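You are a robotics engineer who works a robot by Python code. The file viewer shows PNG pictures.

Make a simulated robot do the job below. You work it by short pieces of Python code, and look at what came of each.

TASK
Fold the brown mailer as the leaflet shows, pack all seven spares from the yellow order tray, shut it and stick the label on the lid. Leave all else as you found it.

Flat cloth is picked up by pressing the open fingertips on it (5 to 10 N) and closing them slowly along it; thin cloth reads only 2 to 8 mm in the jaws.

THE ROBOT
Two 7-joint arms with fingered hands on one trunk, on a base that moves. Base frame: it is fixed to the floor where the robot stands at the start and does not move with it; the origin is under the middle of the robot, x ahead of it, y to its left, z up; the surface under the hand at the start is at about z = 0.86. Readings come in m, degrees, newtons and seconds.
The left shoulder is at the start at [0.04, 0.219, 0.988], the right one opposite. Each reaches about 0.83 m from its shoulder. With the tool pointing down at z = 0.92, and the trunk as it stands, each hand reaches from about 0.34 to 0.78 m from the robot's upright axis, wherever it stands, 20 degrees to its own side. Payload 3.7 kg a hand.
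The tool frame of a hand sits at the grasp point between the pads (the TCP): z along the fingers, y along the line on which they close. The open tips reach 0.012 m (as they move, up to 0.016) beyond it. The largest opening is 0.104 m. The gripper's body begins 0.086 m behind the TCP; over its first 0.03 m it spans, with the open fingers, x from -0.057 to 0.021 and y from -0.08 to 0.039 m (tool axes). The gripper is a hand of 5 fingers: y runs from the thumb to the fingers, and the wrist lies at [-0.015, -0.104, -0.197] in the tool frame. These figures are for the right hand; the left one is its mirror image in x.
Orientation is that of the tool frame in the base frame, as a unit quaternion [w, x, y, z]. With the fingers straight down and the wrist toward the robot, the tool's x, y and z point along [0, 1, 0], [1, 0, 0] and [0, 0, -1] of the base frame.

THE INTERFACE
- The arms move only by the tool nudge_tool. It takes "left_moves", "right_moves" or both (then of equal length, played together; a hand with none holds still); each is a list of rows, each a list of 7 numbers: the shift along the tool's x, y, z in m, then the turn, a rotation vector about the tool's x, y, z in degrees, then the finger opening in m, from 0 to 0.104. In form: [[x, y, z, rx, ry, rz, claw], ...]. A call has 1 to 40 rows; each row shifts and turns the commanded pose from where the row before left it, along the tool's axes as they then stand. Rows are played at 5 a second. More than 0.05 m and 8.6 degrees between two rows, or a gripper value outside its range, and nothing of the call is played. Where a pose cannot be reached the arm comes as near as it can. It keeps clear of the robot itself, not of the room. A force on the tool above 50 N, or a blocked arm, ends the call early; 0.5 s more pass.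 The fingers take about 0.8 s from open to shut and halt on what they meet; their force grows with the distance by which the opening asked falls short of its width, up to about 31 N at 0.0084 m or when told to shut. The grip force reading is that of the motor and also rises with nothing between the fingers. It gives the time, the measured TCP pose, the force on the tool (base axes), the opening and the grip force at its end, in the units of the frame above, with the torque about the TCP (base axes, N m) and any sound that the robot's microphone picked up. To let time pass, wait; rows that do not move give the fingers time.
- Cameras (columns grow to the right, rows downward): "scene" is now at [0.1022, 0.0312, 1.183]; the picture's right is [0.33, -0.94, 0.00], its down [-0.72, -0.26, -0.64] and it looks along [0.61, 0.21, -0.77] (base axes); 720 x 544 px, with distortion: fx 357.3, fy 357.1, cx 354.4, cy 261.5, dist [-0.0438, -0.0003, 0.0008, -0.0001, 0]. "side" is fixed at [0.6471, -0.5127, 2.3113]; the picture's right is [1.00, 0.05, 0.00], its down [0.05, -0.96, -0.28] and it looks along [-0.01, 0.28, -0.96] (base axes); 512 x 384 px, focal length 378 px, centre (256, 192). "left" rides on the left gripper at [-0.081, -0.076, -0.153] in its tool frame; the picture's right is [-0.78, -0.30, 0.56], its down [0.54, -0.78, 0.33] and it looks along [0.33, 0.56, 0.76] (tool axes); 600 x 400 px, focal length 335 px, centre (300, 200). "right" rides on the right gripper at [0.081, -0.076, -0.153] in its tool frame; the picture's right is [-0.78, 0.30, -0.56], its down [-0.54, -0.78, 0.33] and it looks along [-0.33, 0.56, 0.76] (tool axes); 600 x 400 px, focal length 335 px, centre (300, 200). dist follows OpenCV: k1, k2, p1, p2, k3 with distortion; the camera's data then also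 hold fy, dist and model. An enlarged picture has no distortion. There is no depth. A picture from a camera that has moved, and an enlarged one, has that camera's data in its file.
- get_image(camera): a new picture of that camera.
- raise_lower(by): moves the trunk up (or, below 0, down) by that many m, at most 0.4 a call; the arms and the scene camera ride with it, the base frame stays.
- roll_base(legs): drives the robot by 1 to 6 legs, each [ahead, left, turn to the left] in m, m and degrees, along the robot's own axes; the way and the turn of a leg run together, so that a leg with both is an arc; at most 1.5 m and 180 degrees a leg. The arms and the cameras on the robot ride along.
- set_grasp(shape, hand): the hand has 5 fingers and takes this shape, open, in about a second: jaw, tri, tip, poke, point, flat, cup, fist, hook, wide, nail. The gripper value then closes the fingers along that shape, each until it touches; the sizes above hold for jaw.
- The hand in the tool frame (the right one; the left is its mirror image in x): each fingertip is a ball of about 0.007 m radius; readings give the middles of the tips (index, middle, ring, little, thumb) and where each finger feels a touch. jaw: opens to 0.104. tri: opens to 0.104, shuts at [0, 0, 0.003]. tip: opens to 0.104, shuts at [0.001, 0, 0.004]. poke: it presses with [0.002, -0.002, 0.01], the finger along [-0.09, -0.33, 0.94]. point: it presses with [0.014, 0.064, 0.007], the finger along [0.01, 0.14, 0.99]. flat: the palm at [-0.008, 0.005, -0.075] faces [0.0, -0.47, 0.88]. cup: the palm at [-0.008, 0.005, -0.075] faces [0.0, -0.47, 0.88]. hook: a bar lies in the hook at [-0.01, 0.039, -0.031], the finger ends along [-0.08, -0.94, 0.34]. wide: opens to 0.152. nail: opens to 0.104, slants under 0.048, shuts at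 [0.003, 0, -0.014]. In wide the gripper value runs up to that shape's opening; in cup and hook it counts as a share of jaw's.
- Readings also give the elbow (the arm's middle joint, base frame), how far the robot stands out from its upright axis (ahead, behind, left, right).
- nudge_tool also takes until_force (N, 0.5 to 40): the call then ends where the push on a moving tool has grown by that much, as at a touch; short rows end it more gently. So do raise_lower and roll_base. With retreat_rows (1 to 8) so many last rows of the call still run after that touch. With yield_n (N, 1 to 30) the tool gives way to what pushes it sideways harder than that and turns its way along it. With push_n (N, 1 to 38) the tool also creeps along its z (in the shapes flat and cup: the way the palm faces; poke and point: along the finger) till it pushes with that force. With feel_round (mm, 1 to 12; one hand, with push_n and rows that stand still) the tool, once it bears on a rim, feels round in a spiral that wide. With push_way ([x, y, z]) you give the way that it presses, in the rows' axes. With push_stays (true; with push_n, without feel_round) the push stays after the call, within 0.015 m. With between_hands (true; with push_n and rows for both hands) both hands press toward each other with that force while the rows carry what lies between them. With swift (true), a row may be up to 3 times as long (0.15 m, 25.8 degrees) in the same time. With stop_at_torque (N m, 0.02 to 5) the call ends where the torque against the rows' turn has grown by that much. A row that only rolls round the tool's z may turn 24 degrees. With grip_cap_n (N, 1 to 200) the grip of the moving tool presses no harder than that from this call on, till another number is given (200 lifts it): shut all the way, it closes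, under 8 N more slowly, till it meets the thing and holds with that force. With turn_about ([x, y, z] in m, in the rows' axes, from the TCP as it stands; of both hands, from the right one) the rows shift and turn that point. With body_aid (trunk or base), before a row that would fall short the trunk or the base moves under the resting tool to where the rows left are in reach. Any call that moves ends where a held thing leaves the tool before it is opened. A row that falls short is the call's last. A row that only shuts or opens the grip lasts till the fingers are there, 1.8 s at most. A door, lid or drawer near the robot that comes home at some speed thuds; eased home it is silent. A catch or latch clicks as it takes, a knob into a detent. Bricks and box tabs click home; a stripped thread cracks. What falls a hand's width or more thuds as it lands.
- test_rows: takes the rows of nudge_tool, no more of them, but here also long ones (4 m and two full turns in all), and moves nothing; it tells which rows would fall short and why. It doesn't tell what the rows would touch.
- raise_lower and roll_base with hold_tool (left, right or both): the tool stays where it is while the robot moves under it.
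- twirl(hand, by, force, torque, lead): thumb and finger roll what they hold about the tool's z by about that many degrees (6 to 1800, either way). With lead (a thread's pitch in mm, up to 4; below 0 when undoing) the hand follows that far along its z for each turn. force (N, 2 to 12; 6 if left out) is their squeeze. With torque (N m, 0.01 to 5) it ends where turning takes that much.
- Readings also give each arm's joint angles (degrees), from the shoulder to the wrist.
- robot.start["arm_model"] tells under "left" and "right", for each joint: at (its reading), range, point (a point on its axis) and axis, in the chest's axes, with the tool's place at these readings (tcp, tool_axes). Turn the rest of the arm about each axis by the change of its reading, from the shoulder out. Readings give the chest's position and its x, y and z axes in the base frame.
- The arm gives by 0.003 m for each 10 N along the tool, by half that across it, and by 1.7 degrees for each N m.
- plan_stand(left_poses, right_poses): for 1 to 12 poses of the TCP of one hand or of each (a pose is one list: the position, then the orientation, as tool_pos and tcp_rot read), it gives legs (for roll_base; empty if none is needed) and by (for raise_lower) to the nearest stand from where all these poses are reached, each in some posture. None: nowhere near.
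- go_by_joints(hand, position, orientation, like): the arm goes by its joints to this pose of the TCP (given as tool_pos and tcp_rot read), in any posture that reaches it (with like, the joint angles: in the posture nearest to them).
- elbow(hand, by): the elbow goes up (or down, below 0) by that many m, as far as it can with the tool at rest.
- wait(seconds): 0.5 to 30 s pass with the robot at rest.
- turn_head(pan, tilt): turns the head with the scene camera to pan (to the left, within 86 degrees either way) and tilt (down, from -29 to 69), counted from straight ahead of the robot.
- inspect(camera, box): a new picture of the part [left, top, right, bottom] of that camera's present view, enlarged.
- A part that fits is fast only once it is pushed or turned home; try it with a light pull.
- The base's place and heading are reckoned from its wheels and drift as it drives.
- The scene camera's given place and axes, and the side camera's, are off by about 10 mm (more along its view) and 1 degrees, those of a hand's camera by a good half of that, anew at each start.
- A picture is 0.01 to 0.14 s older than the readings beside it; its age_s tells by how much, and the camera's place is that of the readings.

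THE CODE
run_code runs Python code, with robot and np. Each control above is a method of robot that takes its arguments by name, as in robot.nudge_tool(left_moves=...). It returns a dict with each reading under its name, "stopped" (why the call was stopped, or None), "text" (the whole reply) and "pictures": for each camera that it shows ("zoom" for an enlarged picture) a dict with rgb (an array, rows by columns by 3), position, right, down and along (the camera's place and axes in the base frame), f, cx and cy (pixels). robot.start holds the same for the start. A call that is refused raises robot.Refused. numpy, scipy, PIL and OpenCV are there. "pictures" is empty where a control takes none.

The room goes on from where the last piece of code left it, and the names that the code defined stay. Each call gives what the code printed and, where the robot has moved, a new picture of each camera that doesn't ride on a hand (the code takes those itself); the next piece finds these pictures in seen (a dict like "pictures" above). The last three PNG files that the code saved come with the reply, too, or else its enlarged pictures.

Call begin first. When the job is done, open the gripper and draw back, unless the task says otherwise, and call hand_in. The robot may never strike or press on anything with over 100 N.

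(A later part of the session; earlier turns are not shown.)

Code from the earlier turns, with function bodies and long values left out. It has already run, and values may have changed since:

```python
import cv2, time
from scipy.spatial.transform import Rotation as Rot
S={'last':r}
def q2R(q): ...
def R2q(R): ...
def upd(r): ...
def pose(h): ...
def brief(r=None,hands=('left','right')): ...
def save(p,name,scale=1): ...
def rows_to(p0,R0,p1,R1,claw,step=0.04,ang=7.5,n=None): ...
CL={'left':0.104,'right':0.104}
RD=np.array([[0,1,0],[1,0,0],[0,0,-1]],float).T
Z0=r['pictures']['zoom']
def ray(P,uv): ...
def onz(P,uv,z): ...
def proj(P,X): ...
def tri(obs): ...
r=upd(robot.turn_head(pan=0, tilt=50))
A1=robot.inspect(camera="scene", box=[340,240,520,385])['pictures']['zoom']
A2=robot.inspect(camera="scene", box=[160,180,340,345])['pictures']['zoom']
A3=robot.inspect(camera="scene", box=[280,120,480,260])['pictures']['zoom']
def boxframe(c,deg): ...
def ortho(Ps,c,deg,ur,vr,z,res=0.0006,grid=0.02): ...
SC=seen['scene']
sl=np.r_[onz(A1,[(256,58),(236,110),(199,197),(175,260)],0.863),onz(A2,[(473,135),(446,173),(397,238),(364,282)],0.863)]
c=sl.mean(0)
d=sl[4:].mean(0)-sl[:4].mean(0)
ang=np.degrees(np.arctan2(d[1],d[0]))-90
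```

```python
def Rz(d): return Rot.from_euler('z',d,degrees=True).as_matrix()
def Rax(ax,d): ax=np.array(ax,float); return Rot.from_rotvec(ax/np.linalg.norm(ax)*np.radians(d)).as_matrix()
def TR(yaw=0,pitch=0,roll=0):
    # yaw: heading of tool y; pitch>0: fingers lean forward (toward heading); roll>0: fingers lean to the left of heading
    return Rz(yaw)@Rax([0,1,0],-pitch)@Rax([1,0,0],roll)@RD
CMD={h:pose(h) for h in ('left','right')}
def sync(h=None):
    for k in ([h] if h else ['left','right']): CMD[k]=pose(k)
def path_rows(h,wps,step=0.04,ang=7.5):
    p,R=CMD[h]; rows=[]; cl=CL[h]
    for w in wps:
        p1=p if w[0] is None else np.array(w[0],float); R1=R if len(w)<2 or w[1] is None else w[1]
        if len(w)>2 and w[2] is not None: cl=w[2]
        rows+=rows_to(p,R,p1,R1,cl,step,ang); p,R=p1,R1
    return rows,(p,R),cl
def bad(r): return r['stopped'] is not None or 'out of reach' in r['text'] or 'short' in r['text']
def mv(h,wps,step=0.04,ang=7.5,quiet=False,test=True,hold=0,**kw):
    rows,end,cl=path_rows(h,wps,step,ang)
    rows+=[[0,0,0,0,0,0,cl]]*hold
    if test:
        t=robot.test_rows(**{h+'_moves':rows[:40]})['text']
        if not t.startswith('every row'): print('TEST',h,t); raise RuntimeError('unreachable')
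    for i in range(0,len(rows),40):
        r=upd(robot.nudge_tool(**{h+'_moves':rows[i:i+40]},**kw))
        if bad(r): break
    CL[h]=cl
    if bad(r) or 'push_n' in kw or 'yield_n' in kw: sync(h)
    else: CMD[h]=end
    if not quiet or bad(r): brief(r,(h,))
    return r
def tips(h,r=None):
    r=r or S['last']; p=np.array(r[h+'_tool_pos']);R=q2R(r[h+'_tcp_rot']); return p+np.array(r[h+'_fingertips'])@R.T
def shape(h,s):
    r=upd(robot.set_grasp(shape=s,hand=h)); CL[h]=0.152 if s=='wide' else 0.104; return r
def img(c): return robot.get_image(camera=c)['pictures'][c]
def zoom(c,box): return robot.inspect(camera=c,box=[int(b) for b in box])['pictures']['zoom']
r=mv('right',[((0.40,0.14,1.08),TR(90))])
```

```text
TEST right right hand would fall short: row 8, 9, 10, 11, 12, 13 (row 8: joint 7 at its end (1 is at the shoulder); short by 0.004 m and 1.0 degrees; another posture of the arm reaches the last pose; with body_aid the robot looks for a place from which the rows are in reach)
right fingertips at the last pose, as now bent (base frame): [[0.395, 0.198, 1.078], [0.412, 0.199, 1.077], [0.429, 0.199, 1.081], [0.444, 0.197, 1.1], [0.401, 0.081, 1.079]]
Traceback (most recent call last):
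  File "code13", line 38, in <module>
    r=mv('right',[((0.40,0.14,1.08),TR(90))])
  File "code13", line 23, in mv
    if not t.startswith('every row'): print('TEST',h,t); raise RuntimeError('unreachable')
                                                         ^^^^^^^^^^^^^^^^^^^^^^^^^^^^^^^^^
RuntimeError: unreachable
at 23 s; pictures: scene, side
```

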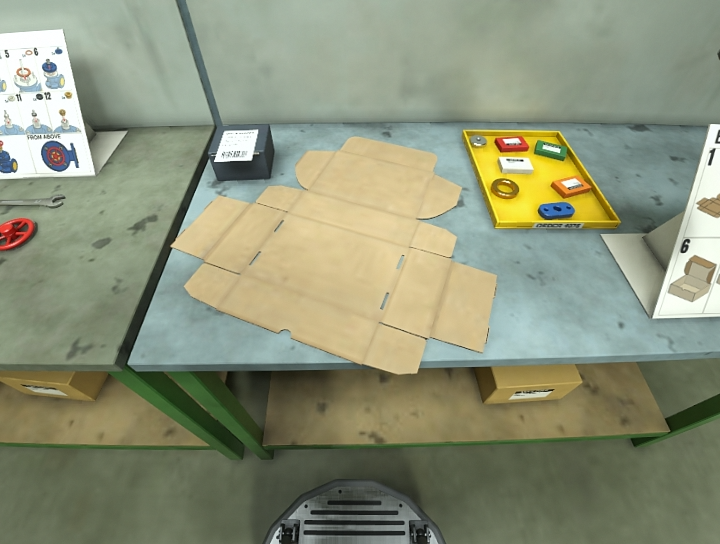

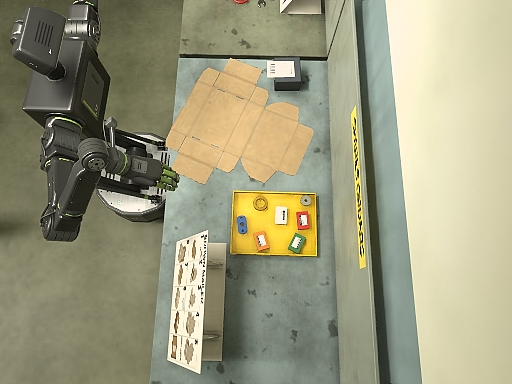

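```python
from scipy.optimize import least_squares
AM=robot.start['arm_model']
def chest(r=None):
    r=r or S['last']; return np.array(r['chest position']), np.array(r['chest axes']).T
def fk(h,q,ch=None,full=False):
    m=AM[h]; R=np.eye(3); t=np.zeros(3); pts=[]
    for i in range(7):
        P=np.array(m['point'][i]); pts.append(R@P+t)
        Ri=Rax(m['axis'][i],q[i]-m['at'][i]); t=R@(P-Ri@P)+t; R=R@Ri
    c,C=ch or chest()
    p=c+C@(R@np.array(m['tcp'])+t); Rt=C@R@np.array(m['tool_axes']).T
    return (p,Rt,c+np.array(pts)@C.T) if full else (p,Rt)
for h in ('left','right'):
    p,R,pts=fk(h,S['last'][h+'_joint angles'],full=True); p0,R0=pose(h); print(p-p0,np.degrees(Rot.from_matrix(R.T@R0).as_rotvec())); print((pts-p)@R)
def ik(h,p,R,q0,ch=None,w=0.0004):
    rg=np.array(AM[h]['range']); mid=rg.mean(1); hw=(rg[:,1]-rg[:,0])/2
    def f(q):
        pp,RR=fk(h,q,ch); return np.r_[(pp-p)*10,Rot.from_matrix(RR.T@R).as_rotvec()*2,w*50*((q-mid)/hw)**3]
    s=least_squares(f,np.clip(q0,rg[:,0]+.5,rg[:,1]-.5),bounds=(rg[:,0],rg[:,1]),max_nfev=60,x_scale=50)
    return s.x,np.linalg.norm(s.fun[:6]),np.min(np.minimum(s.x-rg[:,0],rg[:,1]-s.x))
def iks(h,p,R,ch=None,n=10,show=True):
    rg=np.array(AM[h]['range']); rs=np.random.RandomState(0); out=[]
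    for k in range(n):
        q0=np.array(S['last'][h+'_joint angles']) if k==0 else rg.mean(1)+(rs.rand(7)-.5)*(rg[:,1]-rg[:,0])*0.7
        q,e,m=ik(h,np.array(p),R,q0,ch)
        if e<0.02 and all(np.abs(q-o[0]).max()>15 for o in out): out.append((q,e,m))
    out.sort(key=lambda o:-o[2])
    if show:
        for q,e,m in out: print(q.round(0),'margin %.0f'%m,'elbow',fk(h,q,ch,True)[2][3].round(2))
    return out
t0=time.time()
for yaw in (0,45,90):
    print('R',yaw); iks('right',(0.42,0.12,1.0),TR(yaw))
    print('L',-yaw); iks('left',(0.42,0.23,1.0),TR(-yaw))
print(time.time()-t0)
```

```text
[ 0.001  -0.0004  0.0009] [ 0.078  -0.2574  0.1493]
[[-0.2662 -0.3024  0.068 ]
 [-0.1977 -0.3024  0.0682]
 [-0.1036 -0.3031  0.054 ]
 [ 0.1139 -0.2915  0.0062]
 [ 0.0947 -0.229  -0.0639]
 [ 0.015  -0.1045 -0.1973]
 [ 0.015  -0.0714 -0.1533]]
[ 0.0003 -0.0012 -0.0003] [ 0.1208 -0.1365 -0.0752]
[[ 0.2016 -0.3557  0.0935]
 [ 0.133  -0.3557  0.0935]
 [ 0.044  -0.3297  0.0726]
 [-0.1572 -0.2577  0.0087]
 [-0.1231 -0.2033 -0.0624]
 [-0.015  -0.1044 -0.1973]
 [-0.015  -0.0713 -0.1533]]
R 0
[ 110.   29. -104.  116. -114.   77.  -89.] margin 28 elbow [ 0.26 -0.18  1.25]
[105.  29. -99. 116.  64. -81.  89.] margin 28 elbow [ 0.27 -0.18  1.23]
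L 0
[ 110.   29. -104.  116. -114.   78.  -88.] margin 28 elbow [0.26 0.53 1.25]
[ 96.  30. -89. 116.  60. -89.  86.] margin 26 elbow [0.27 0.54 1.19]
R 45
[ 88.  40. -79. 112.  75. -66.  29.] margin 32 elbow [ 0.25 -0.23  1.15]
[ 69.  33. -55. 112.  65. -83.  23.] margin 32 elbow [ 0.25 -0.2   1.07]
[  99.   40.  -93.  112. -101.   57. -149.] margin 23 elbow [ 0.24 -0.23  1.19]
[ -57.  146.   57.  112.  -89.   36. -146.] margin 1 elbow [ 0.23 -0.21  1.29]
L -45
[ 88.  40. -79. 112.  75. -66.  29.] margin 32 elbow [0.25 0.58 1.15]
[ 67.  32. -52. 112.  64. -85.  22.] margin 30 elbow [0.25 0.55 1.06]
[  99.   41.  -93.  112. -101.   57. -148.] margin 24 elbow [0.24 0.59 1.2 ]
[-57. 145.  57. 112.  90. -36.  34.] margin 2 elbow [0.23 0.56 1.29]
[ -57.  146.   57.  112.  -90.   36. -146.] margin 1 elbow [0.23 0.56 1.3 ]
R 90
[ 82.  35. -71.  93. 105. -74. -34.] margin 41 elbow [ 0.26 -0.21  1.13]
[101.  36. -97.  93. -58.  59. 139.] margin 33 elbow [ 0.25 -0.22  1.2 ]
L -90
[ 82.  35. -71.  93. 105. -73. -34.] margin 42 elbow [0.26 0.56 1.13]
[101.  37. -97.  93. -58.  59. 139.] margin 33 elbow [0.25 0.57 1.2 ]
[ 72.  31. -55.  93.  95. -84. -32.] margin 31 elbow [0.26 0.54 1.08]
[-66. 147.  63.  93. 138. -49. -51.] margin 0 elbow [0.25 0.55 1.26]
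10.258204460144043
at 23 s; pictures: none, as the robot has not moved
```

```python
def gj(h,p,R,like=None):
    kw={} if like is None else {'like':[float(x) for x in like]}
    r=upd(robot.go_by_joints(hand=h,position=[float(x) for x in p],orientation=R2q(R),**kw)); sync(h); brief(r,(h,)); return r
r=gj('right',(0.42,0.12,1.15),TR(90),[92,45,-80,93,105,-80,-34])
```

```text
t 30.3 stopped: None
  right [0.4207, 0.1192, 1.1498] y [-0.  1.  0.] z [-0. -0. -1.] F [0.0, 0.4, 0.6] open 0.104 gf 0.1 J [100.1, 30.1, -68.7, 81.9, 116.1, -85.8, -30.9] el [0.2693, -0.1881, 1.2113]
at 30 s; pictures: scene, side
```

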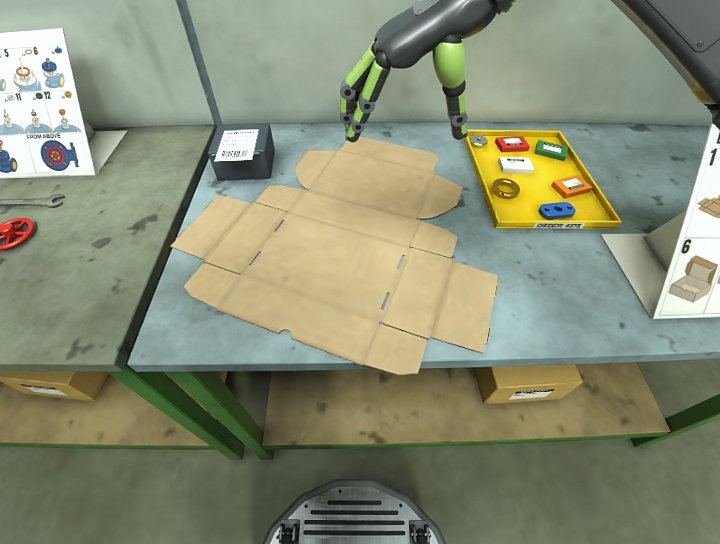

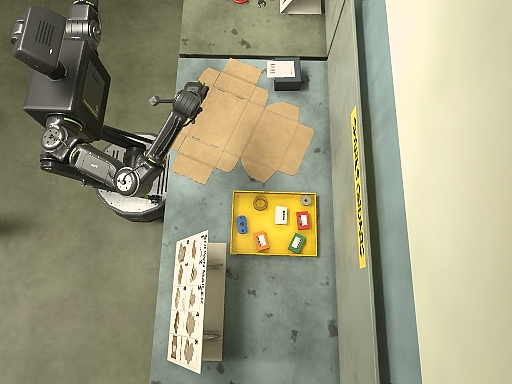

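```python
r=mv('right',[((0.40,0.14,1.06),TR(90,0,25))])
def handview(h,P,x0=0.006,res=0.0005,yr=(-0.12,0.13),zr=(-0.2,0.03),label=''):
    p,R=pose(h); ys=np.arange(yr[1],yr[0],-res); zs=np.arange(zr[0],zr[1],res)
    Z,Y=np.meshgrid(zs,ys,indexing='ij'); X=p+np.c_[np.full(Y.size,x0),Y.ravel(),Z.ravel()]@R.T
    uv=proj(P,X).reshape(Y.shape+(2,)).astype(np.float32); out=cv2.remap(np.ascontiguousarray(P['rgb']),uv[...,0],uv[...,1],cv2.INTER_CUBIC)
    for y in np.arange(-0.12,0.13,0.02):
        for z in np.arange(-0.2,0.03,0.02): cv2.circle(out,(int(round((yr[1]-y)/res)),int(round((z-zr[0])/res))),1,(255,0,0) if abs(y)<1e-6 or abs(z)<1e-6 else (0,0,255),-1)
    for t in S['last'][h+'_fingertips']: cv2.circle(out,(int(round((yr[1]-t[1])/res)),int(round((t[2]-zr[0])/res))),14,(255,255,0),1)
    cv2.putText(out,label,(5,20),0,0.6,(255,0,0),2); return out
ims=[]
def shot(lab):
    p,R=pose('right'); P=img('scene'); uv=proj(P,p+R@[0,0,-0.07])[0]
    Z=zoom('scene',[uv[0]-150,max(0,uv[1]-110),uv[0]+150,uv[1]+110]); ims.append(handview('right',Z,label=lab)); print(lab,S['last']['right_fingertips'])
shot('jaw')
mv('right',[(None,None,0.0)],hold=4,quiet=True); shot('jaw shut')
for s in ['poke','point','flat','hook','fist','nail']:
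    shape('right',s); shot(s)
mv('right',[(None,None,0.04)],hold=4,quiet=True); shot('nail .04')
mv('right',[(None,None,0.015)],hold=4,quiet=True); shot('nail .015')
shape('right','tip'); shot('tip')
mv('right',[(None,None,0.02)],hold=4,quiet=True); shot('tip .02')
save(np.vstack([np.hstack(ims[0:3]),np.hstack(ims[3:6])]),'h1.png');save(np.vstack([np.hstack(ims[6:9]),np.hstack(ims[9:12])]),'h2.png')
```

```text
t 31.6 stopped: None
  right [0.3993, 0.1389, 1.0599] y [-0.  1. -0.] z [-0.42 -0.   -0.91] F [0.5, 0.5, -0.8] open 0.104 gf 0.1 J [88.5, 24.8, -73.2, 73.1, 124.8, -89.1, -29.3] el [0.2855, -0.1572, 1.1591]
  > right joints allow a turn about the tool's z of: [180.0, -40.0]
jaw [[0.0061, 0.0578, 0.0031], [-0.0111, 0.0588, 0.004], [-0.028, 0.0586, 0.0], [-0.0425, 0.0567, -0.019], [0.0005, -0.0596, 0.0019]]
jaw shut [[0.007, 0.0034, 0.0039], [-0.0109, 0.0015, 0.0043], [-0.0269, 0.004, 0.0005], [-0.0424, 0.0064, -0.0121], [-0.0012, 0.0015, -0.0003]]
poke [[0.0016, 0.0035, 0.0035], [-0.0094, -0.0045, -0.0426], [-0.0257, -0.0064, -0.0513], [-0.0381, -0.0092, -0.055], [0.0097, 0.0004, -0.0387]]
point [[0.0144, 0.0625, 0.0011], [-0.0097, -0.0078, -0.055], [-0.0248, -0.0111, -0.0576], [-0.0378, -0.0104, -0.0621], [0.0181, 0.0327, -0.027]]
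flat [[0.0118, 0.0938, -0.0204], [-0.0114, 0.0987, -0.0121], [-0.0317, 0.0898, -0.0154], [-0.0554, 0.066, -0.0268], [0.0411, 0.0571, -0.0481]]
hook [[0.0083, 0.035, -0.0148], [-0.01, 0.0384, -0.009], [-0.0289, 0.0347, -0.014], [-0.047, 0.0247, -0.0297], [0.0488, 0.0497, -0.042]]
fist [[0.007, -0.0036, -0.0531], [-0.0099, -0.0073, -0.0554], [-0.0257, -0.0095, -0.0565], [-0.038, -0.0108, -0.0621], [0.0301, 0.0302, -0.0203]]
nail [[0.0008, 0.0546, 0.0042], [-0.0095, -0.0042, -0.0475], [-0.0247, -0.0078, -0.0562], [-0.0369, -0.0088, -0.0621], [0.0033, -0.0527, 0.0037]]
nail .04 [[0.0017, 0.0269, -0.0137], [-0.0093, -0.004, -0.0474], [-0.0246, -0.0075, -0.0554], [-0.0371, -0.0079, -0.0617], [0.0016, -0.0282, -0.0151]]
nail .015 [[0.0028, 0.0155, -0.0138], [-0.0093, -0.004, -0.0474], [-0.0246, -0.0075, -0.0554], [-0.0371, -0.0079, -0.0617], [0.0019, -0.0162, -0.0147]]
tip [[-0.0006, 0.0563, 0.0033], [-0.0093, -0.004, -0.0474], [-0.0246, -0.0075, -0.0554], [-0.0371, -0.0079, -0.0617], [0.0006, -0.0575, 0.0021]]
tip .02 [[0.0, 0.0154, 0.0045], [-0.0093, -0.004, -0.0474], [-0.0246, -0.0075, -0.0554], [-0.0358, -0.0083, -0.0605], [0.0005, -0.0178, 0.0032]]
at 52 s; pictures: scene, side, h1.png, h2.png
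```

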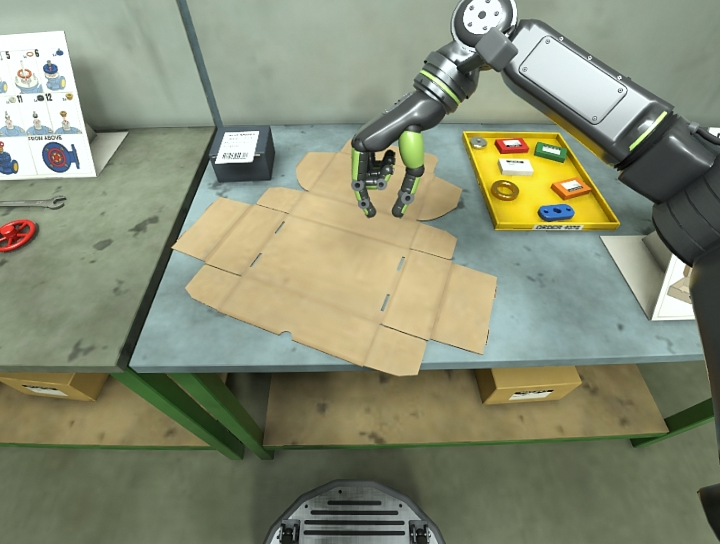

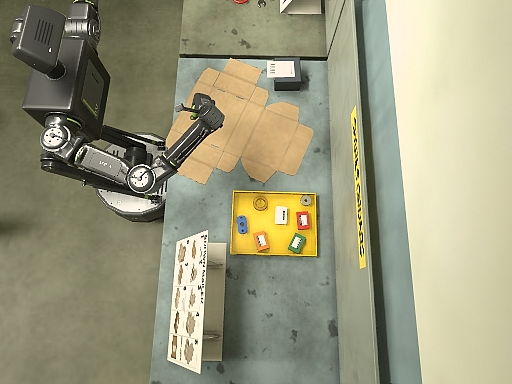

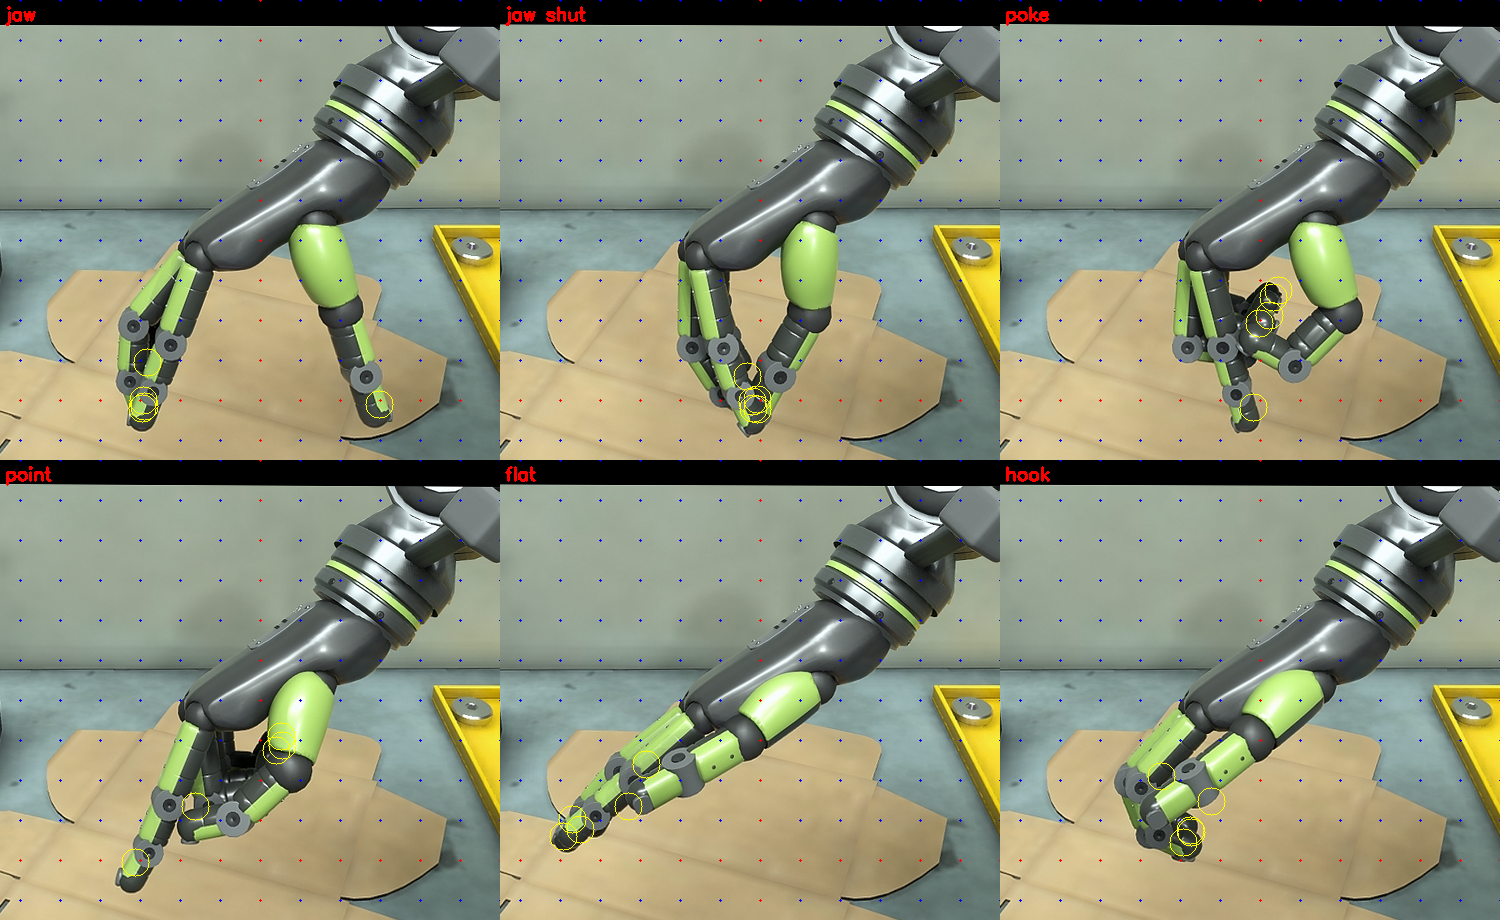

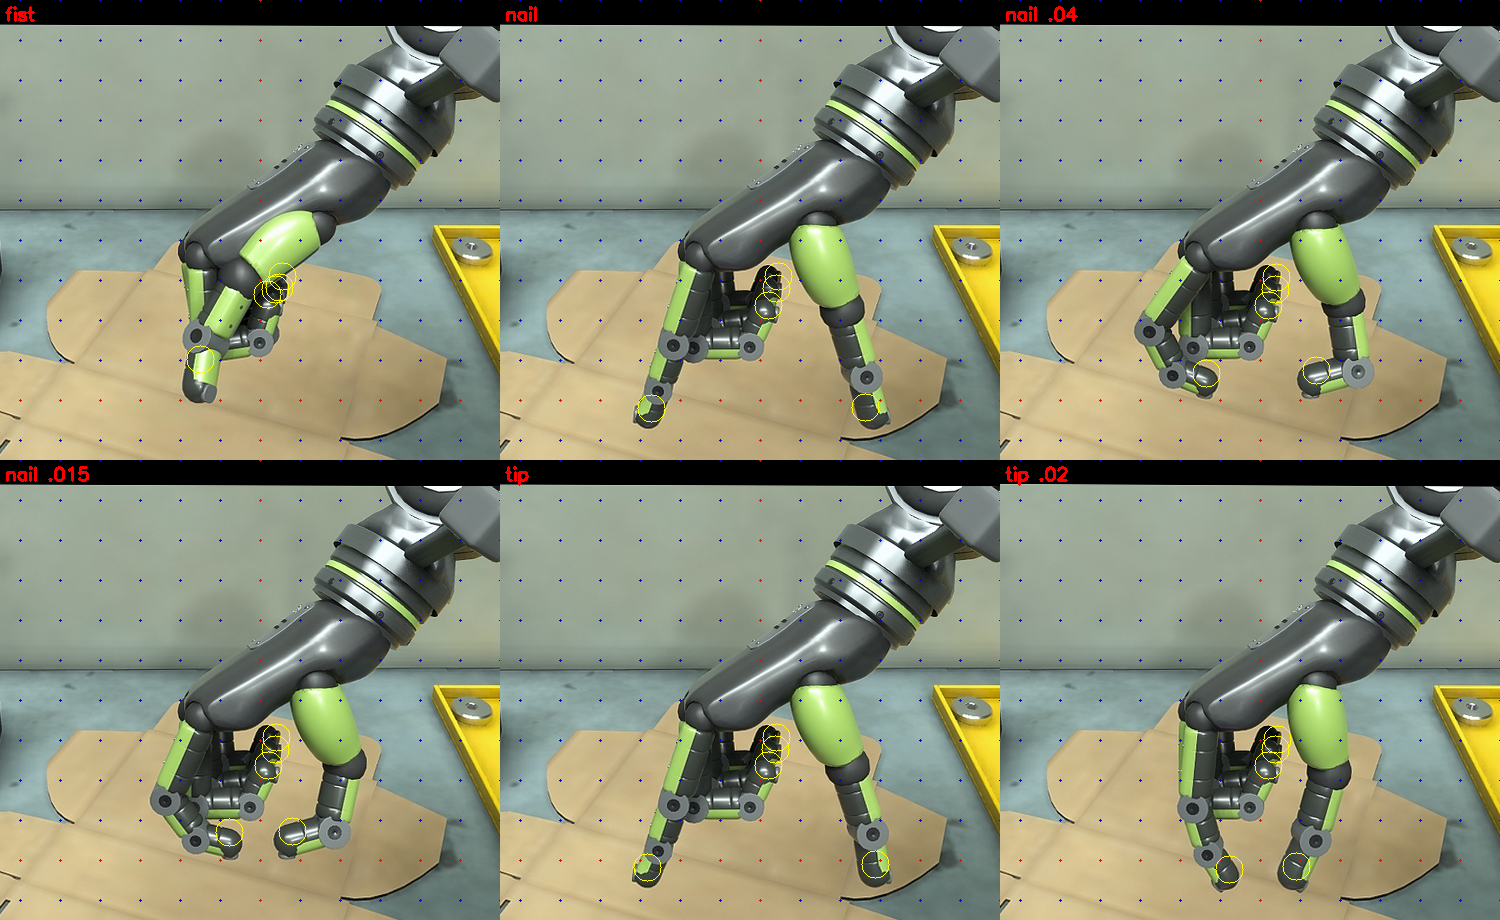

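```python
shape('right','poke')
def touch(h,d,f=2.0,step=0.005,**kw):
    p,R=CMD[h]; return mv(h,[(p+np.array(d,float),None)],step=step,until_force=f,quiet=True,**kw)
mv('right',[((0.46,0.2,0.90),TR(45))],quiet=True)
r=touch('right',(0,0,-0.04),2.5); print(tips('right')[0], r['right_fingertips'][0])
r=upd(robot.wait(seconds=0.5)); brief(r,('right',))
mv('right',[((0.46,0.2,0.92),None),((0.52,-0.02,0.92),None),((0.52,-0.02,0.89),None)],quiet=True)
r=touch('right',(0,0,-0.03),2.5); print(tips('right')[0], r['right_fingertips'][0])
r=upd(robot.wait(seconds=0.5)); brief(r,('right',))
Zt=zoom('scene',[440,200,560,290])
print(proj(Zt,tips('right')[0]))
mv('right',[((0.52,-0.02,1.0),None)],quiet=True)
```

```text
t 57.4 stopped: stopped in row 7 (right hand): the force on the tool changed by as much as was asked; the commanded pose now lies on the row's line, as far along as the tool got
  right [0.4603, 0.2006, 0.8744] y [0.71 0.71 0.  ] z [ 0.  0. -1.] F [0.3, -0.1, 0.2] open 0.0001 gf 0.2 J [81.5, 24.0, -94.5, 94.8, 61.1, -50.4, 35.1] el [0.2862, -0.1525, 1.1109]
  > right joints allow a turn about the tool's z of: [150.0, -100.0]
  > stopped in row 7 (right hand): the force on the tool changed by as much as was asked; the commanded pose now lies on the row's line, as far along as the tool got
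[0.4575 0.2025 0.872 ] [0.0033, -0.0006, 0.0024]
t 57.9 stopped: None
  right [0.4601, 0.2005, 0.8749] y [0.71 0.71 0.  ] z [ 0.  0. -1.] F [0.2, 0.0, 1.7] open 0.0001 gf 0.0 J [81.5, 24.1, -94.5, 94.8, 61.1, -50.4, 35.1] el [0.2821, -0.1554, 1.1155]
  > right_touch: [[0.0063, 0.0036, 0.0112], -, -, -, -]
t 61.6 stopped: stopped in row 5 (right hand): the force on the tool changed by as much as was asked; the commanded pose now lies on the row's line, as far along as the tool got
  right [0.5194, -0.0204, 0.8733] y [0.71 0.71 0.  ] z [ 0.  0. -1.] F [0.0, -0.1, 0.9] open 0.0001 gf 0.0 J [78.1, 48.1, -87.8, 85.2, 89.1, -46.0, -10.6] el [0.2118, -0.265, 1.1117]
  > right joints allow a turn about the tool's z of: [180.0, -80.0]
  > stopped in row 5 (right hand): the force on the tool changed by as much as was asked; the commanded pose now lies on the row's line, as far along as the tool got
[ 0.5156 -0.0197  0.8708] [0.0032, -0.0022, 0.0025]
t 62.1 stopped: None
  right [0.5192, -0.0204, 0.8738] y [0.71 0.71 0.  ] z [ 0.  0. -1.] F [-0.3, 0.7, 0.5] open 0.0001 gf 0.1 J [78.1, 48.1, -87.7, 85.2, 89.1, -46.0, -10.6] el [0.2133, -0.2634, 1.1098]
  > right_touch: [[0.0046, 0.0027, 0.0111], -, -, -, -]
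[[105.8102 233.8591]]
at 63 s; pictures: scene, side, 092_zoom.png
```

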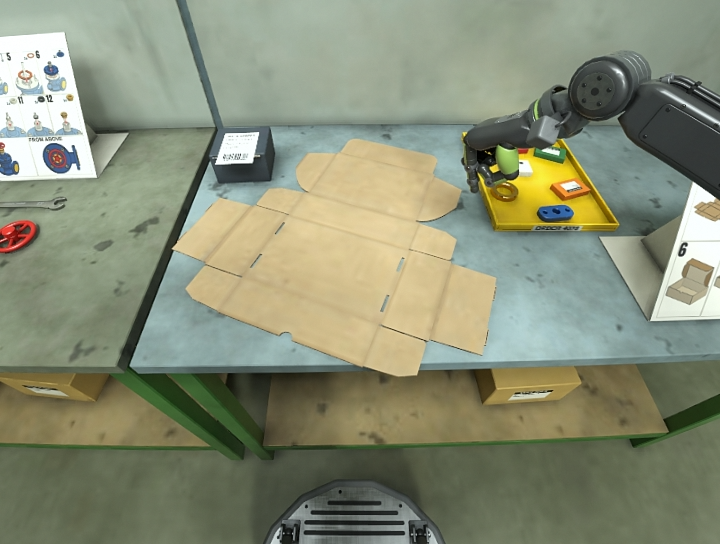

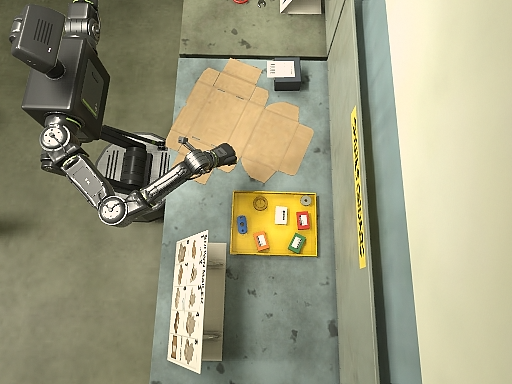

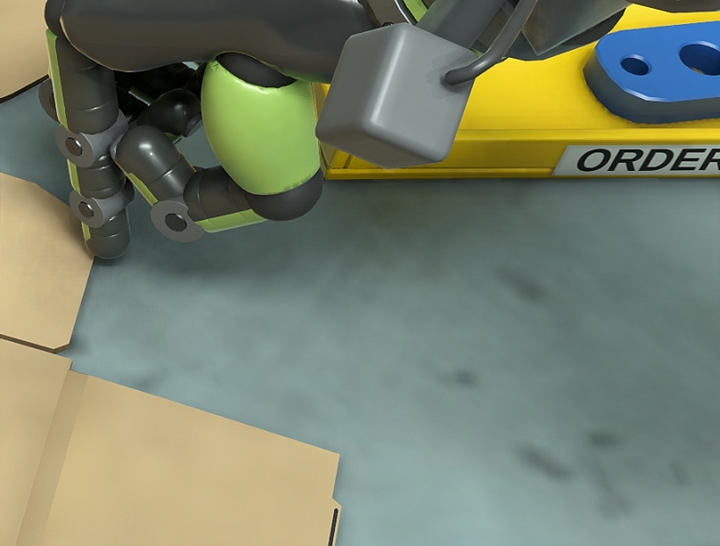

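```python
CAL=[]
def grab(c,box=None):
    P=img(c) if box is None else zoom(c,box); P=dict(P); P['cam']=c; return P
shape('right','fist')
for p,R in [((0.50,0.10,1.05),TR(10,-10)),((0.46,0.15,1.05),TR(60,-10)),((0.55,0.12,1.05),TR(110,-10,10)),((0.45,0.0,1.05),TR(20,10))]:
    mv('right',[(p,R)],quiet=True); robot.wait(seconds=0.5); CAL.append(grab('right'))
mv('right',[((0.38,-0.17,1.2),TR(20,10))],quiet=True)
shape('left','fist')
sync('left')
for p,R in [((0.48,0.38,1.08),TR(-10,-10)),((0.46,0.25,1.05),TR(-60,-10)),((0.55,0.28,1.05),TR(-110,-10,-10)),((0.45,0.3,1.05),TR(-20,10))]:
    mv('left',[(p,R)],quiet=True); robot.wait(seconds=0.5); CAL.append(grab('left'))
mv('left',[((0.36,0.56,1.2),TR(-20,10))],quiet=True)
save(np.vstack([np.hstack([P['rgb'] for P in CAL[i:i+2]]) for i in (0,2,4,6)]),'c.png')
for b in [[150,110,400,300],[330,110,580,300],[130,230,380,420],[330,230,580,420]]: CAL.append(grab('scene',b))
CAL.append(grab('side',[150,50,330,190]))
```

```text
TEST right right hand would fall short: row 6, 7 (row 6: the arm is stretched; short by 0.006 m and 3.0 degrees; no clear posture reaches the last pose from here; it does with the base 0.1 m ahead and 0.0 to the left; it does with the tool turned by [10.0, -28.0, 5.0] degrees about the base axes; with body_aid the robot looks for a place from which the rows are in reach)
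right fingertips at the last pose, as now bent (base frame): [[0.552, 0.127, 1.108], [0.567, 0.13, 1.105], [0.583, 0.133, 1.107], [0.595, 0.137, 1.11], [0.527, 0.135, 1.069]]
Traceback (most recent call last):
  File "code18", line 7, in <module>
    mv('right',[(p,R)],quiet=True); robot.wait(seconds=0.5); CAL.append(grab('right'))
    ~~^^^^^^^^^^^^^^^^^^^^^^^^^^^^
  File "code13", line 23, in mv
    if not t.startswith('every row'): print('TEST',h,t); raise RuntimeError('unreachable')
                                                         ^^^^^^^^^^^^^^^^^^^^^^^^^^^^^^^^^
RuntimeError: unreachable
at 69 s; pictures: scene, side
```

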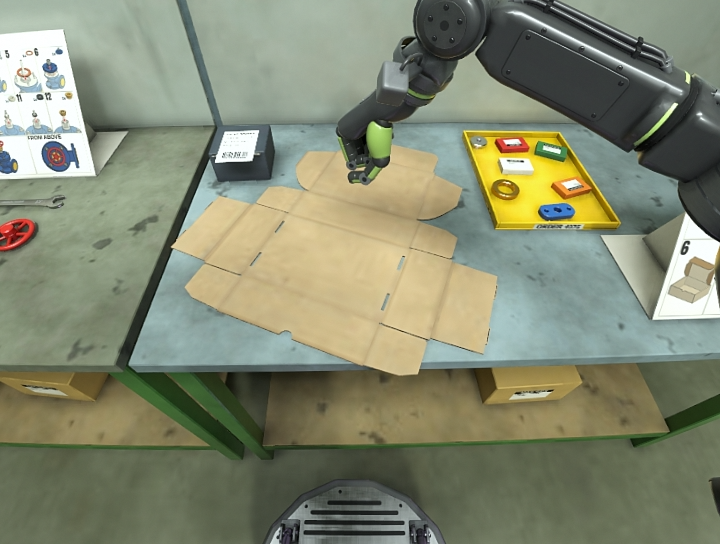

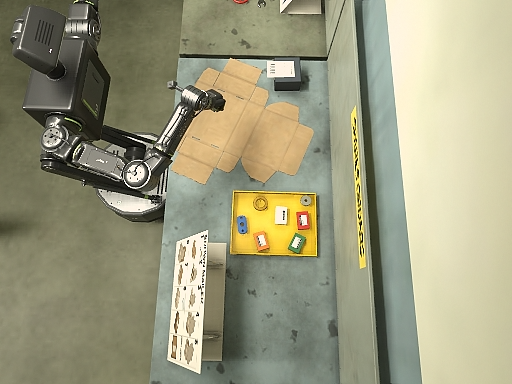

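```python
for p,R in [((0.46,0.10,1.05),TR(105,-5,0)),((0.42,0.05,1.05),TR(20,10))]:
    mv('right',[(p,R)],quiet=True); upd(robot.wait(seconds=0.5)); CAL.append(grab('right'))
mv('right',[((0.38,-0.17,1.2),TR(20,10))],quiet=True)
shape('left','fist')
sync('left')
for p,R in [((0.46,0.34,1.08),TR(-10,-10)),((0.44,0.25,1.05),TR(-60,-10)),((0.46,0.28,1.05),TR(-105,-5,0)),((0.42,0.3,1.05),TR(-20,10))]:
    mv('left',[(p,R)],quiet=True); upd(robot.wait(seconds=0.5)); CAL.append(grab('left'))
mv('left',[((0.36,0.56,1.2),TR(-20,10))],quiet=True)
for b in [[150,110,400,300],[330,110,580,300],[130,230,380,420],[330,230,580,420]]: CAL.append(grab('scene',b))
CAL.append(grab('side',[150,50,330,190]))
save(np.vstack([np.hstack([P['rgb'] for P in CAL[i:i+2]]) for i in (0,2,4,6)]),'c.png')
```

```text
TEST left left hand would fall short: row 5, 6, 7 (row 5: joint 1, 2 at its end (1 is at the shoulder); short by 0.006 m and 7.0 degrees; another posture of the arm reaches the last pose; with body_aid the robot looks for a place from which the rows are in reach)
left fingertips at the last pose, as now bent (base frame): [[0.455, 0.282, 1.107], [0.469, 0.28, 1.107], [0.485, 0.278, 1.113], [0.496, 0.274, 1.117], [0.435, 0.266, 1.068]]
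Traceback (most recent call last):
  File "code19", line 8, in <module>
    mv('left',[(p,R)],quiet=True); upd(robot.wait(seconds=0.5)); CAL.append(grab('left'))
    ~~^^^^^^^^^^^^^^^^^^^^^^^^^^^
  File "code13", line 23, in mv
    if not t.startswith('every row'): print('TEST',h,t); raise RuntimeError('unreachable')
                                                         ^^^^^^^^^^^^^^^^^^^^^^^^^^^^^^^^^
RuntimeError: unreachable
at 84 s; pictures: scene, side
```

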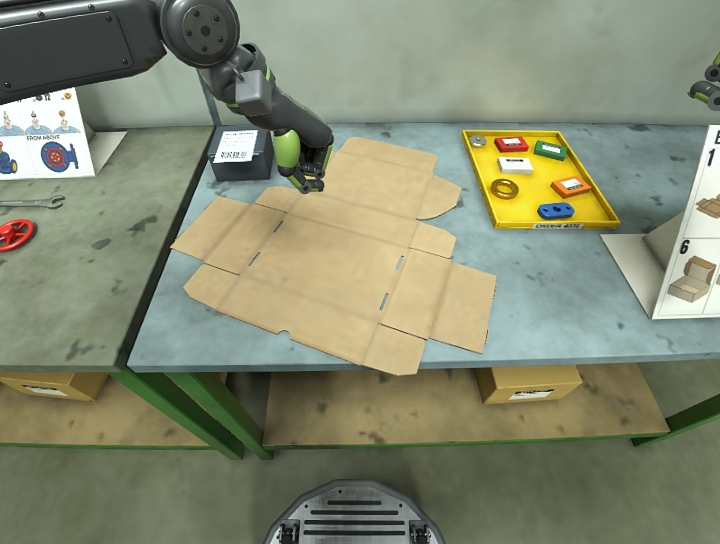

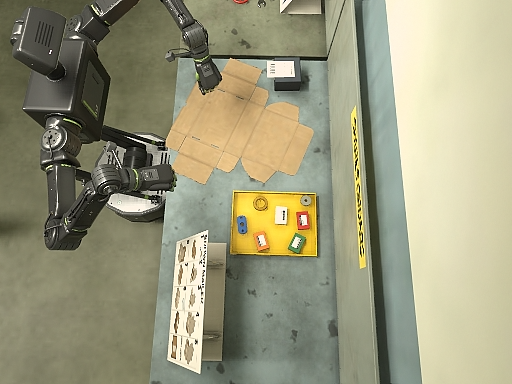

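```python
brief()
mv('left',[((0.44,0.28,1.15),TR(-60,0))],quiet=True)
gj('left',(0.44,0.28,1.15),TR(-80,0),[100,30,-69,82,110,-85,-20])
for p,R in [((0.46,0.28,1.05),TR(-105,-5,0)),((0.42,0.3,1.05),TR(-20,10))]:
    mv('left',[(p,R)],quiet=True); upd(robot.wait(seconds=0.5)); CAL.append(grab('left'))
mv('left',[((0.40,0.52,1.2),TR(-20,10))])
for b in [[150,110,400,300],[330,110,580,300],[130,230,380,420],[330,230,580,420]]: CAL.append(grab('scene',b))
CAL.append(grab('side',[150,50,330,190]))
save(np.vstack([np.hstack([P['rgb'] for P in CAL[i:i+2]]) for i in (0,2,4,6)]),'c.png')
```

```text
t 84.1 stopped: None
  left [0.44, 0.2502, 1.0484] y [ 0.5  -0.85 -0.18] z [-0.09  0.15 -0.98] F [-0.5, 0.8, -0.2] open 0.0 gf 0.1 J [-64.3, 146.9, 73.1, 93.8, 112.5, -59.9, -3.0] el [0.2439, 0.5534, 1.2711]
  right [0.378, -0.1715, 1.1998] y [0.93 0.33 0.18] z [ 0.17  0.05 -0.98] F [0.1, 0.5, -0.1] open 0.0001 gf 0.0 J [100.4, 78.2, -56.3, 108.6, 96.0, -84.7, 13.8] el [0.0662, -0.3485, 1.1852]
t 91.0 stopped: None
  left [0.4408, 0.2805, 1.1513] y [ 0.17 -0.98 -0.  ] z [-0.  0. -1.] F [0.4, -0.2, 1.0] open 0.0 gf 0.0 J [96.3, 35.4, -62.7, 83.0, 109.6, -88.4, -25.5] el [0.2564, 0.5626, 1.1965]
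t 97.9 stopped: None
  left [0.3993, 0.52, 1.1991] y [ 0.92 -0.34  0.18] z [ 0.16 -0.07 -0.98] F [-0.4, 0.5, 0.1] open 0.0 gf 0.1 J [99.4, 75.0, -56.3, 104.4, 94.4, -84.3, 12.4] el [0.0874, 0.6929, 1.18]
  > left joints allow a turn about the tool's z of: [90.0, -160.0]
at 98 s; pictures: scene, side, c.png
```

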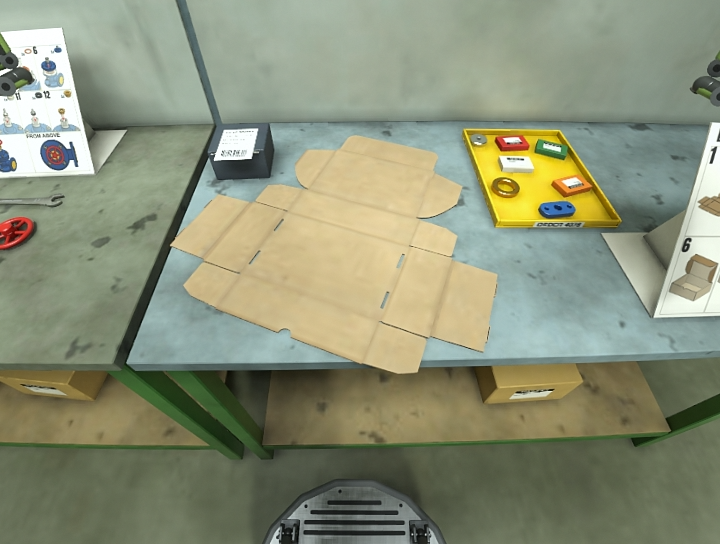

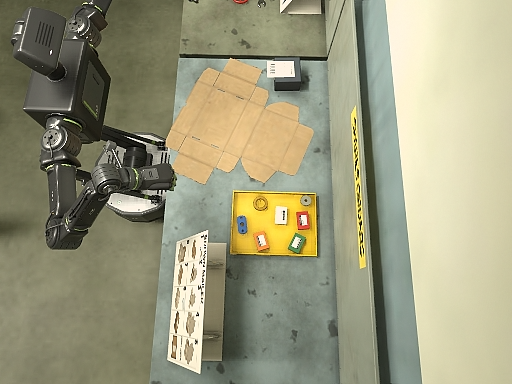

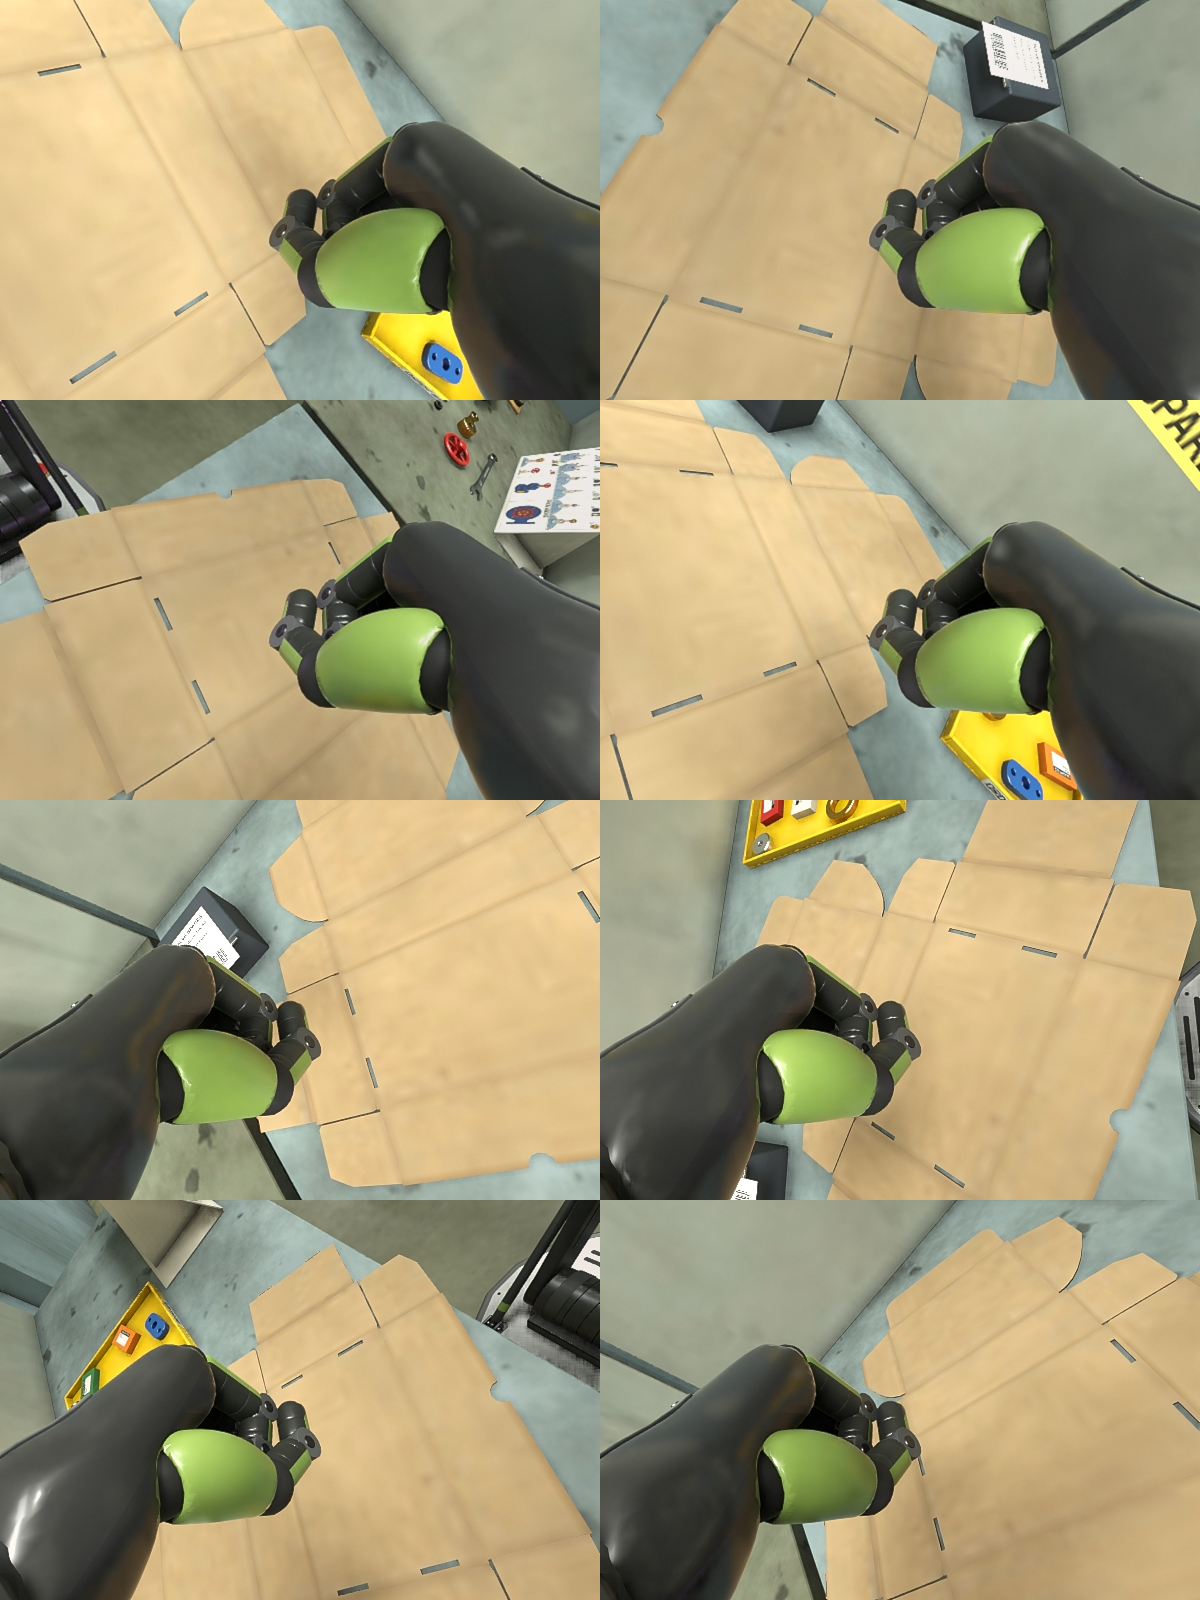

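```python
ZB=0.8637
feat=[(45,123),(45,-123),(-45,123),(-45,-123),(-155,0),(85,135),(85,-135),(-85,135),(-85,-135),(85,205),(85,-205),(-85,205),(-85,-205),(165,125),(165,-125),(326,117),(326,-117),(295,187),(295,-187),(79,288),(79,-288),(-79,288),(-79,-288),(-150,195),(150,195),(150,-195),(395,108),(395,-108)]
c0=np.array([0.4693,0.2231]);a0=-22.14;res=0.0006;ur=(-0.22,0.46);vr=(-0.34,0.34)
ref=ortho([SC,A1,A2,A3],c0,a0,ur,vr,ZB,res,0)
def gray(im):
    g=cv2.GaussianBlur(im.astype(np.float32),(0,0),1.2); return (g[...,0]-g[...,2])/(g.sum(2)+30)*300+g.mean(2)*0.3
gr=gray(ref); obs=[]
cc,BB=boxframe([*c0,ZB],a0)
for i,P in enumerate(CAL):
    g=gray(ortho([P],c0,a0,ur,vr,ZB,res,0)); n=0
    for k,(u,v) in enumerate(feat):
        y=int(round((ur[1]-u/1e3)/res));x=int(round((vr[1]-v/1e3)/res)); hw=36;sw=46
        T=gr[y-hw:y+hw+1,x-hw:x+hw+1]
        if y-hw-sw<0 or x-hw-sw<0: continue
        W=g[y-hw-sw:y+hw+sw+1,x-hw-sw:x+hw+sw+1]
        m=cv2.matchTemplate(W,T,cv2.TM_CCOEFF_NORMED); _,mx,_,loc=cv2.minMaxLoc(m)
        if mx<0.85 or min(loc)==0 or max(loc)==2*sw: continue
        uu=ur[1]-(y+loc[1]-sw)*res; vv=vr[1]-(x+loc[0]-sw)*res
        uv=proj(P,cc+uu*BB[:,0]+vv*BB[:,1])[0]; H,Wd=P['rgb'].shape[:2]
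        if 12<uv[0]<Wd-12 and 12<uv[1]<H-12: obs.append((i,k,uv)); n+=1
    print(i,P['cam'],n,end='; ')
COR={c:np.zeros(6) for c in ('left','right','scene','side')}
def corr(P,x=None):
    x=COR[P['cam']] if x is None else x
    if 'raw' in P: P=P['raw']
    C=np.c_[P['right'],P['down'],P['along']]; C2=C@Rot.from_rotvec(x[3:]).as_matrix()
    Q=dict(P); Q['raw']=P; Q['position']=np.array(P['position'])+C@x[:3]; Q['right'],Q['down'],Q['along']=C2.T; return Q
cams=['left','right','scene','side']
X0=np.array([(cc+u/1e3*BB[:,0]+v/1e3*BB[:,1])[:2] for u,v in feat])
def fres(x):
    cs=x[:24].reshape(4,6); X=x[24:].reshape(-1,2); Ps=[corr(P,cs[cams.index(P['cam'])]) for P in CAL]
    e=[(onz(Ps[i],uv,ZB)[0,:2]-X[k])/0.0008 for i,k,uv in obs]
    sg=np.array([[.004]*3+[.008]*3]*2+[[.008]*3+[.014]*3]*2)
    return np.r_[np.concatenate(e),(cs/sg).ravel(),((X-X0)/0.05).ravel()]
s=least_squares(fres,np.r_[np.zeros(24),X0.ravel()],loss='soft_l1',x_scale=0.001,max_nfev=30)
e=s.fun[:2*len(obs)].reshape(-1,2)*0.8; print('\nrms mm',np.sqrt((e**2).mean()),np.median(np.abs(e)))
cs=s.x[:24].reshape(4,6)
for c_,x in zip(cams,cs): COR[c_]=x; print(c_,x[:3]*1000,np.degrees(x[3:]))
XF=s.x[24:].reshape(-1,2); cB=XF[:4].mean(0); d=XF[[0,2]].mean(0)-XF[[1,3]].mean(0); aB=np.degrees(np.arctan2(d[1],d[0]))-90; print(cB,aB,np.linalg.norm(d))
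for i in range(len(CAL)): print(i,np.mean([e[j] for j,o in enumerate(obs) if o[0]==i],axis=0))
def grab(c,box=None):
    P=img(c) if box is None else zoom(c,box); P=dict(P); P['cam']=c; return corr(P)
save(ortho([corr(P) for P in CAL[8:12]],cB,aB,(-0.2,0.44),(-0.32,0.32),ZB),'o1.png')
```

```text
0 right 9; 1 right 17; 2 right 13; 3 right 13; 4 left 12; 5 left 14; 6 left 8; 7 left 11; 8 scene 14; 9 scene 11; 10 scene 6; 11 scene 8; 12 side 26; 
rms mm 1.0582846568914102 0.2229456065928198
left [ 0.2212 -5.6336 -8.1209] [ 0.0165  0.7222 -0.097 ]
right [3.0568 2.2492 3.525 ] [ 0.5515 -0.1203  0.3111]
scene [  2.4615 -10.0597 -12.1256] [-0.7871 -0.2213 -0.1276]
side [  3.454    9.3854 -31.6375] [0.1314 0.6147 0.6569]
[0.4705 0.224 ] -21.81322601704528 0.25099921425369437
0 [-0.5581  0.0065]
1 [-0.6732  0.5275]
2 [0.6701 0.4032]
3 [ 0.8039 -0.0992]
4 [ 0.5875 -0.1581]
5 [-0.0562  0.2117]
6 [-0.1561 -0.0198]
7 [-0.2484  0.2391]
8 [-0.0594  0.0051]
9 [ 0.1409 -0.0782]
10 [-0.1014 -0.0033]
11 [ 0.0405 -0.0203]
12 [-0.0043 -0.0127]
at 98 s; pictures: o1.png
```

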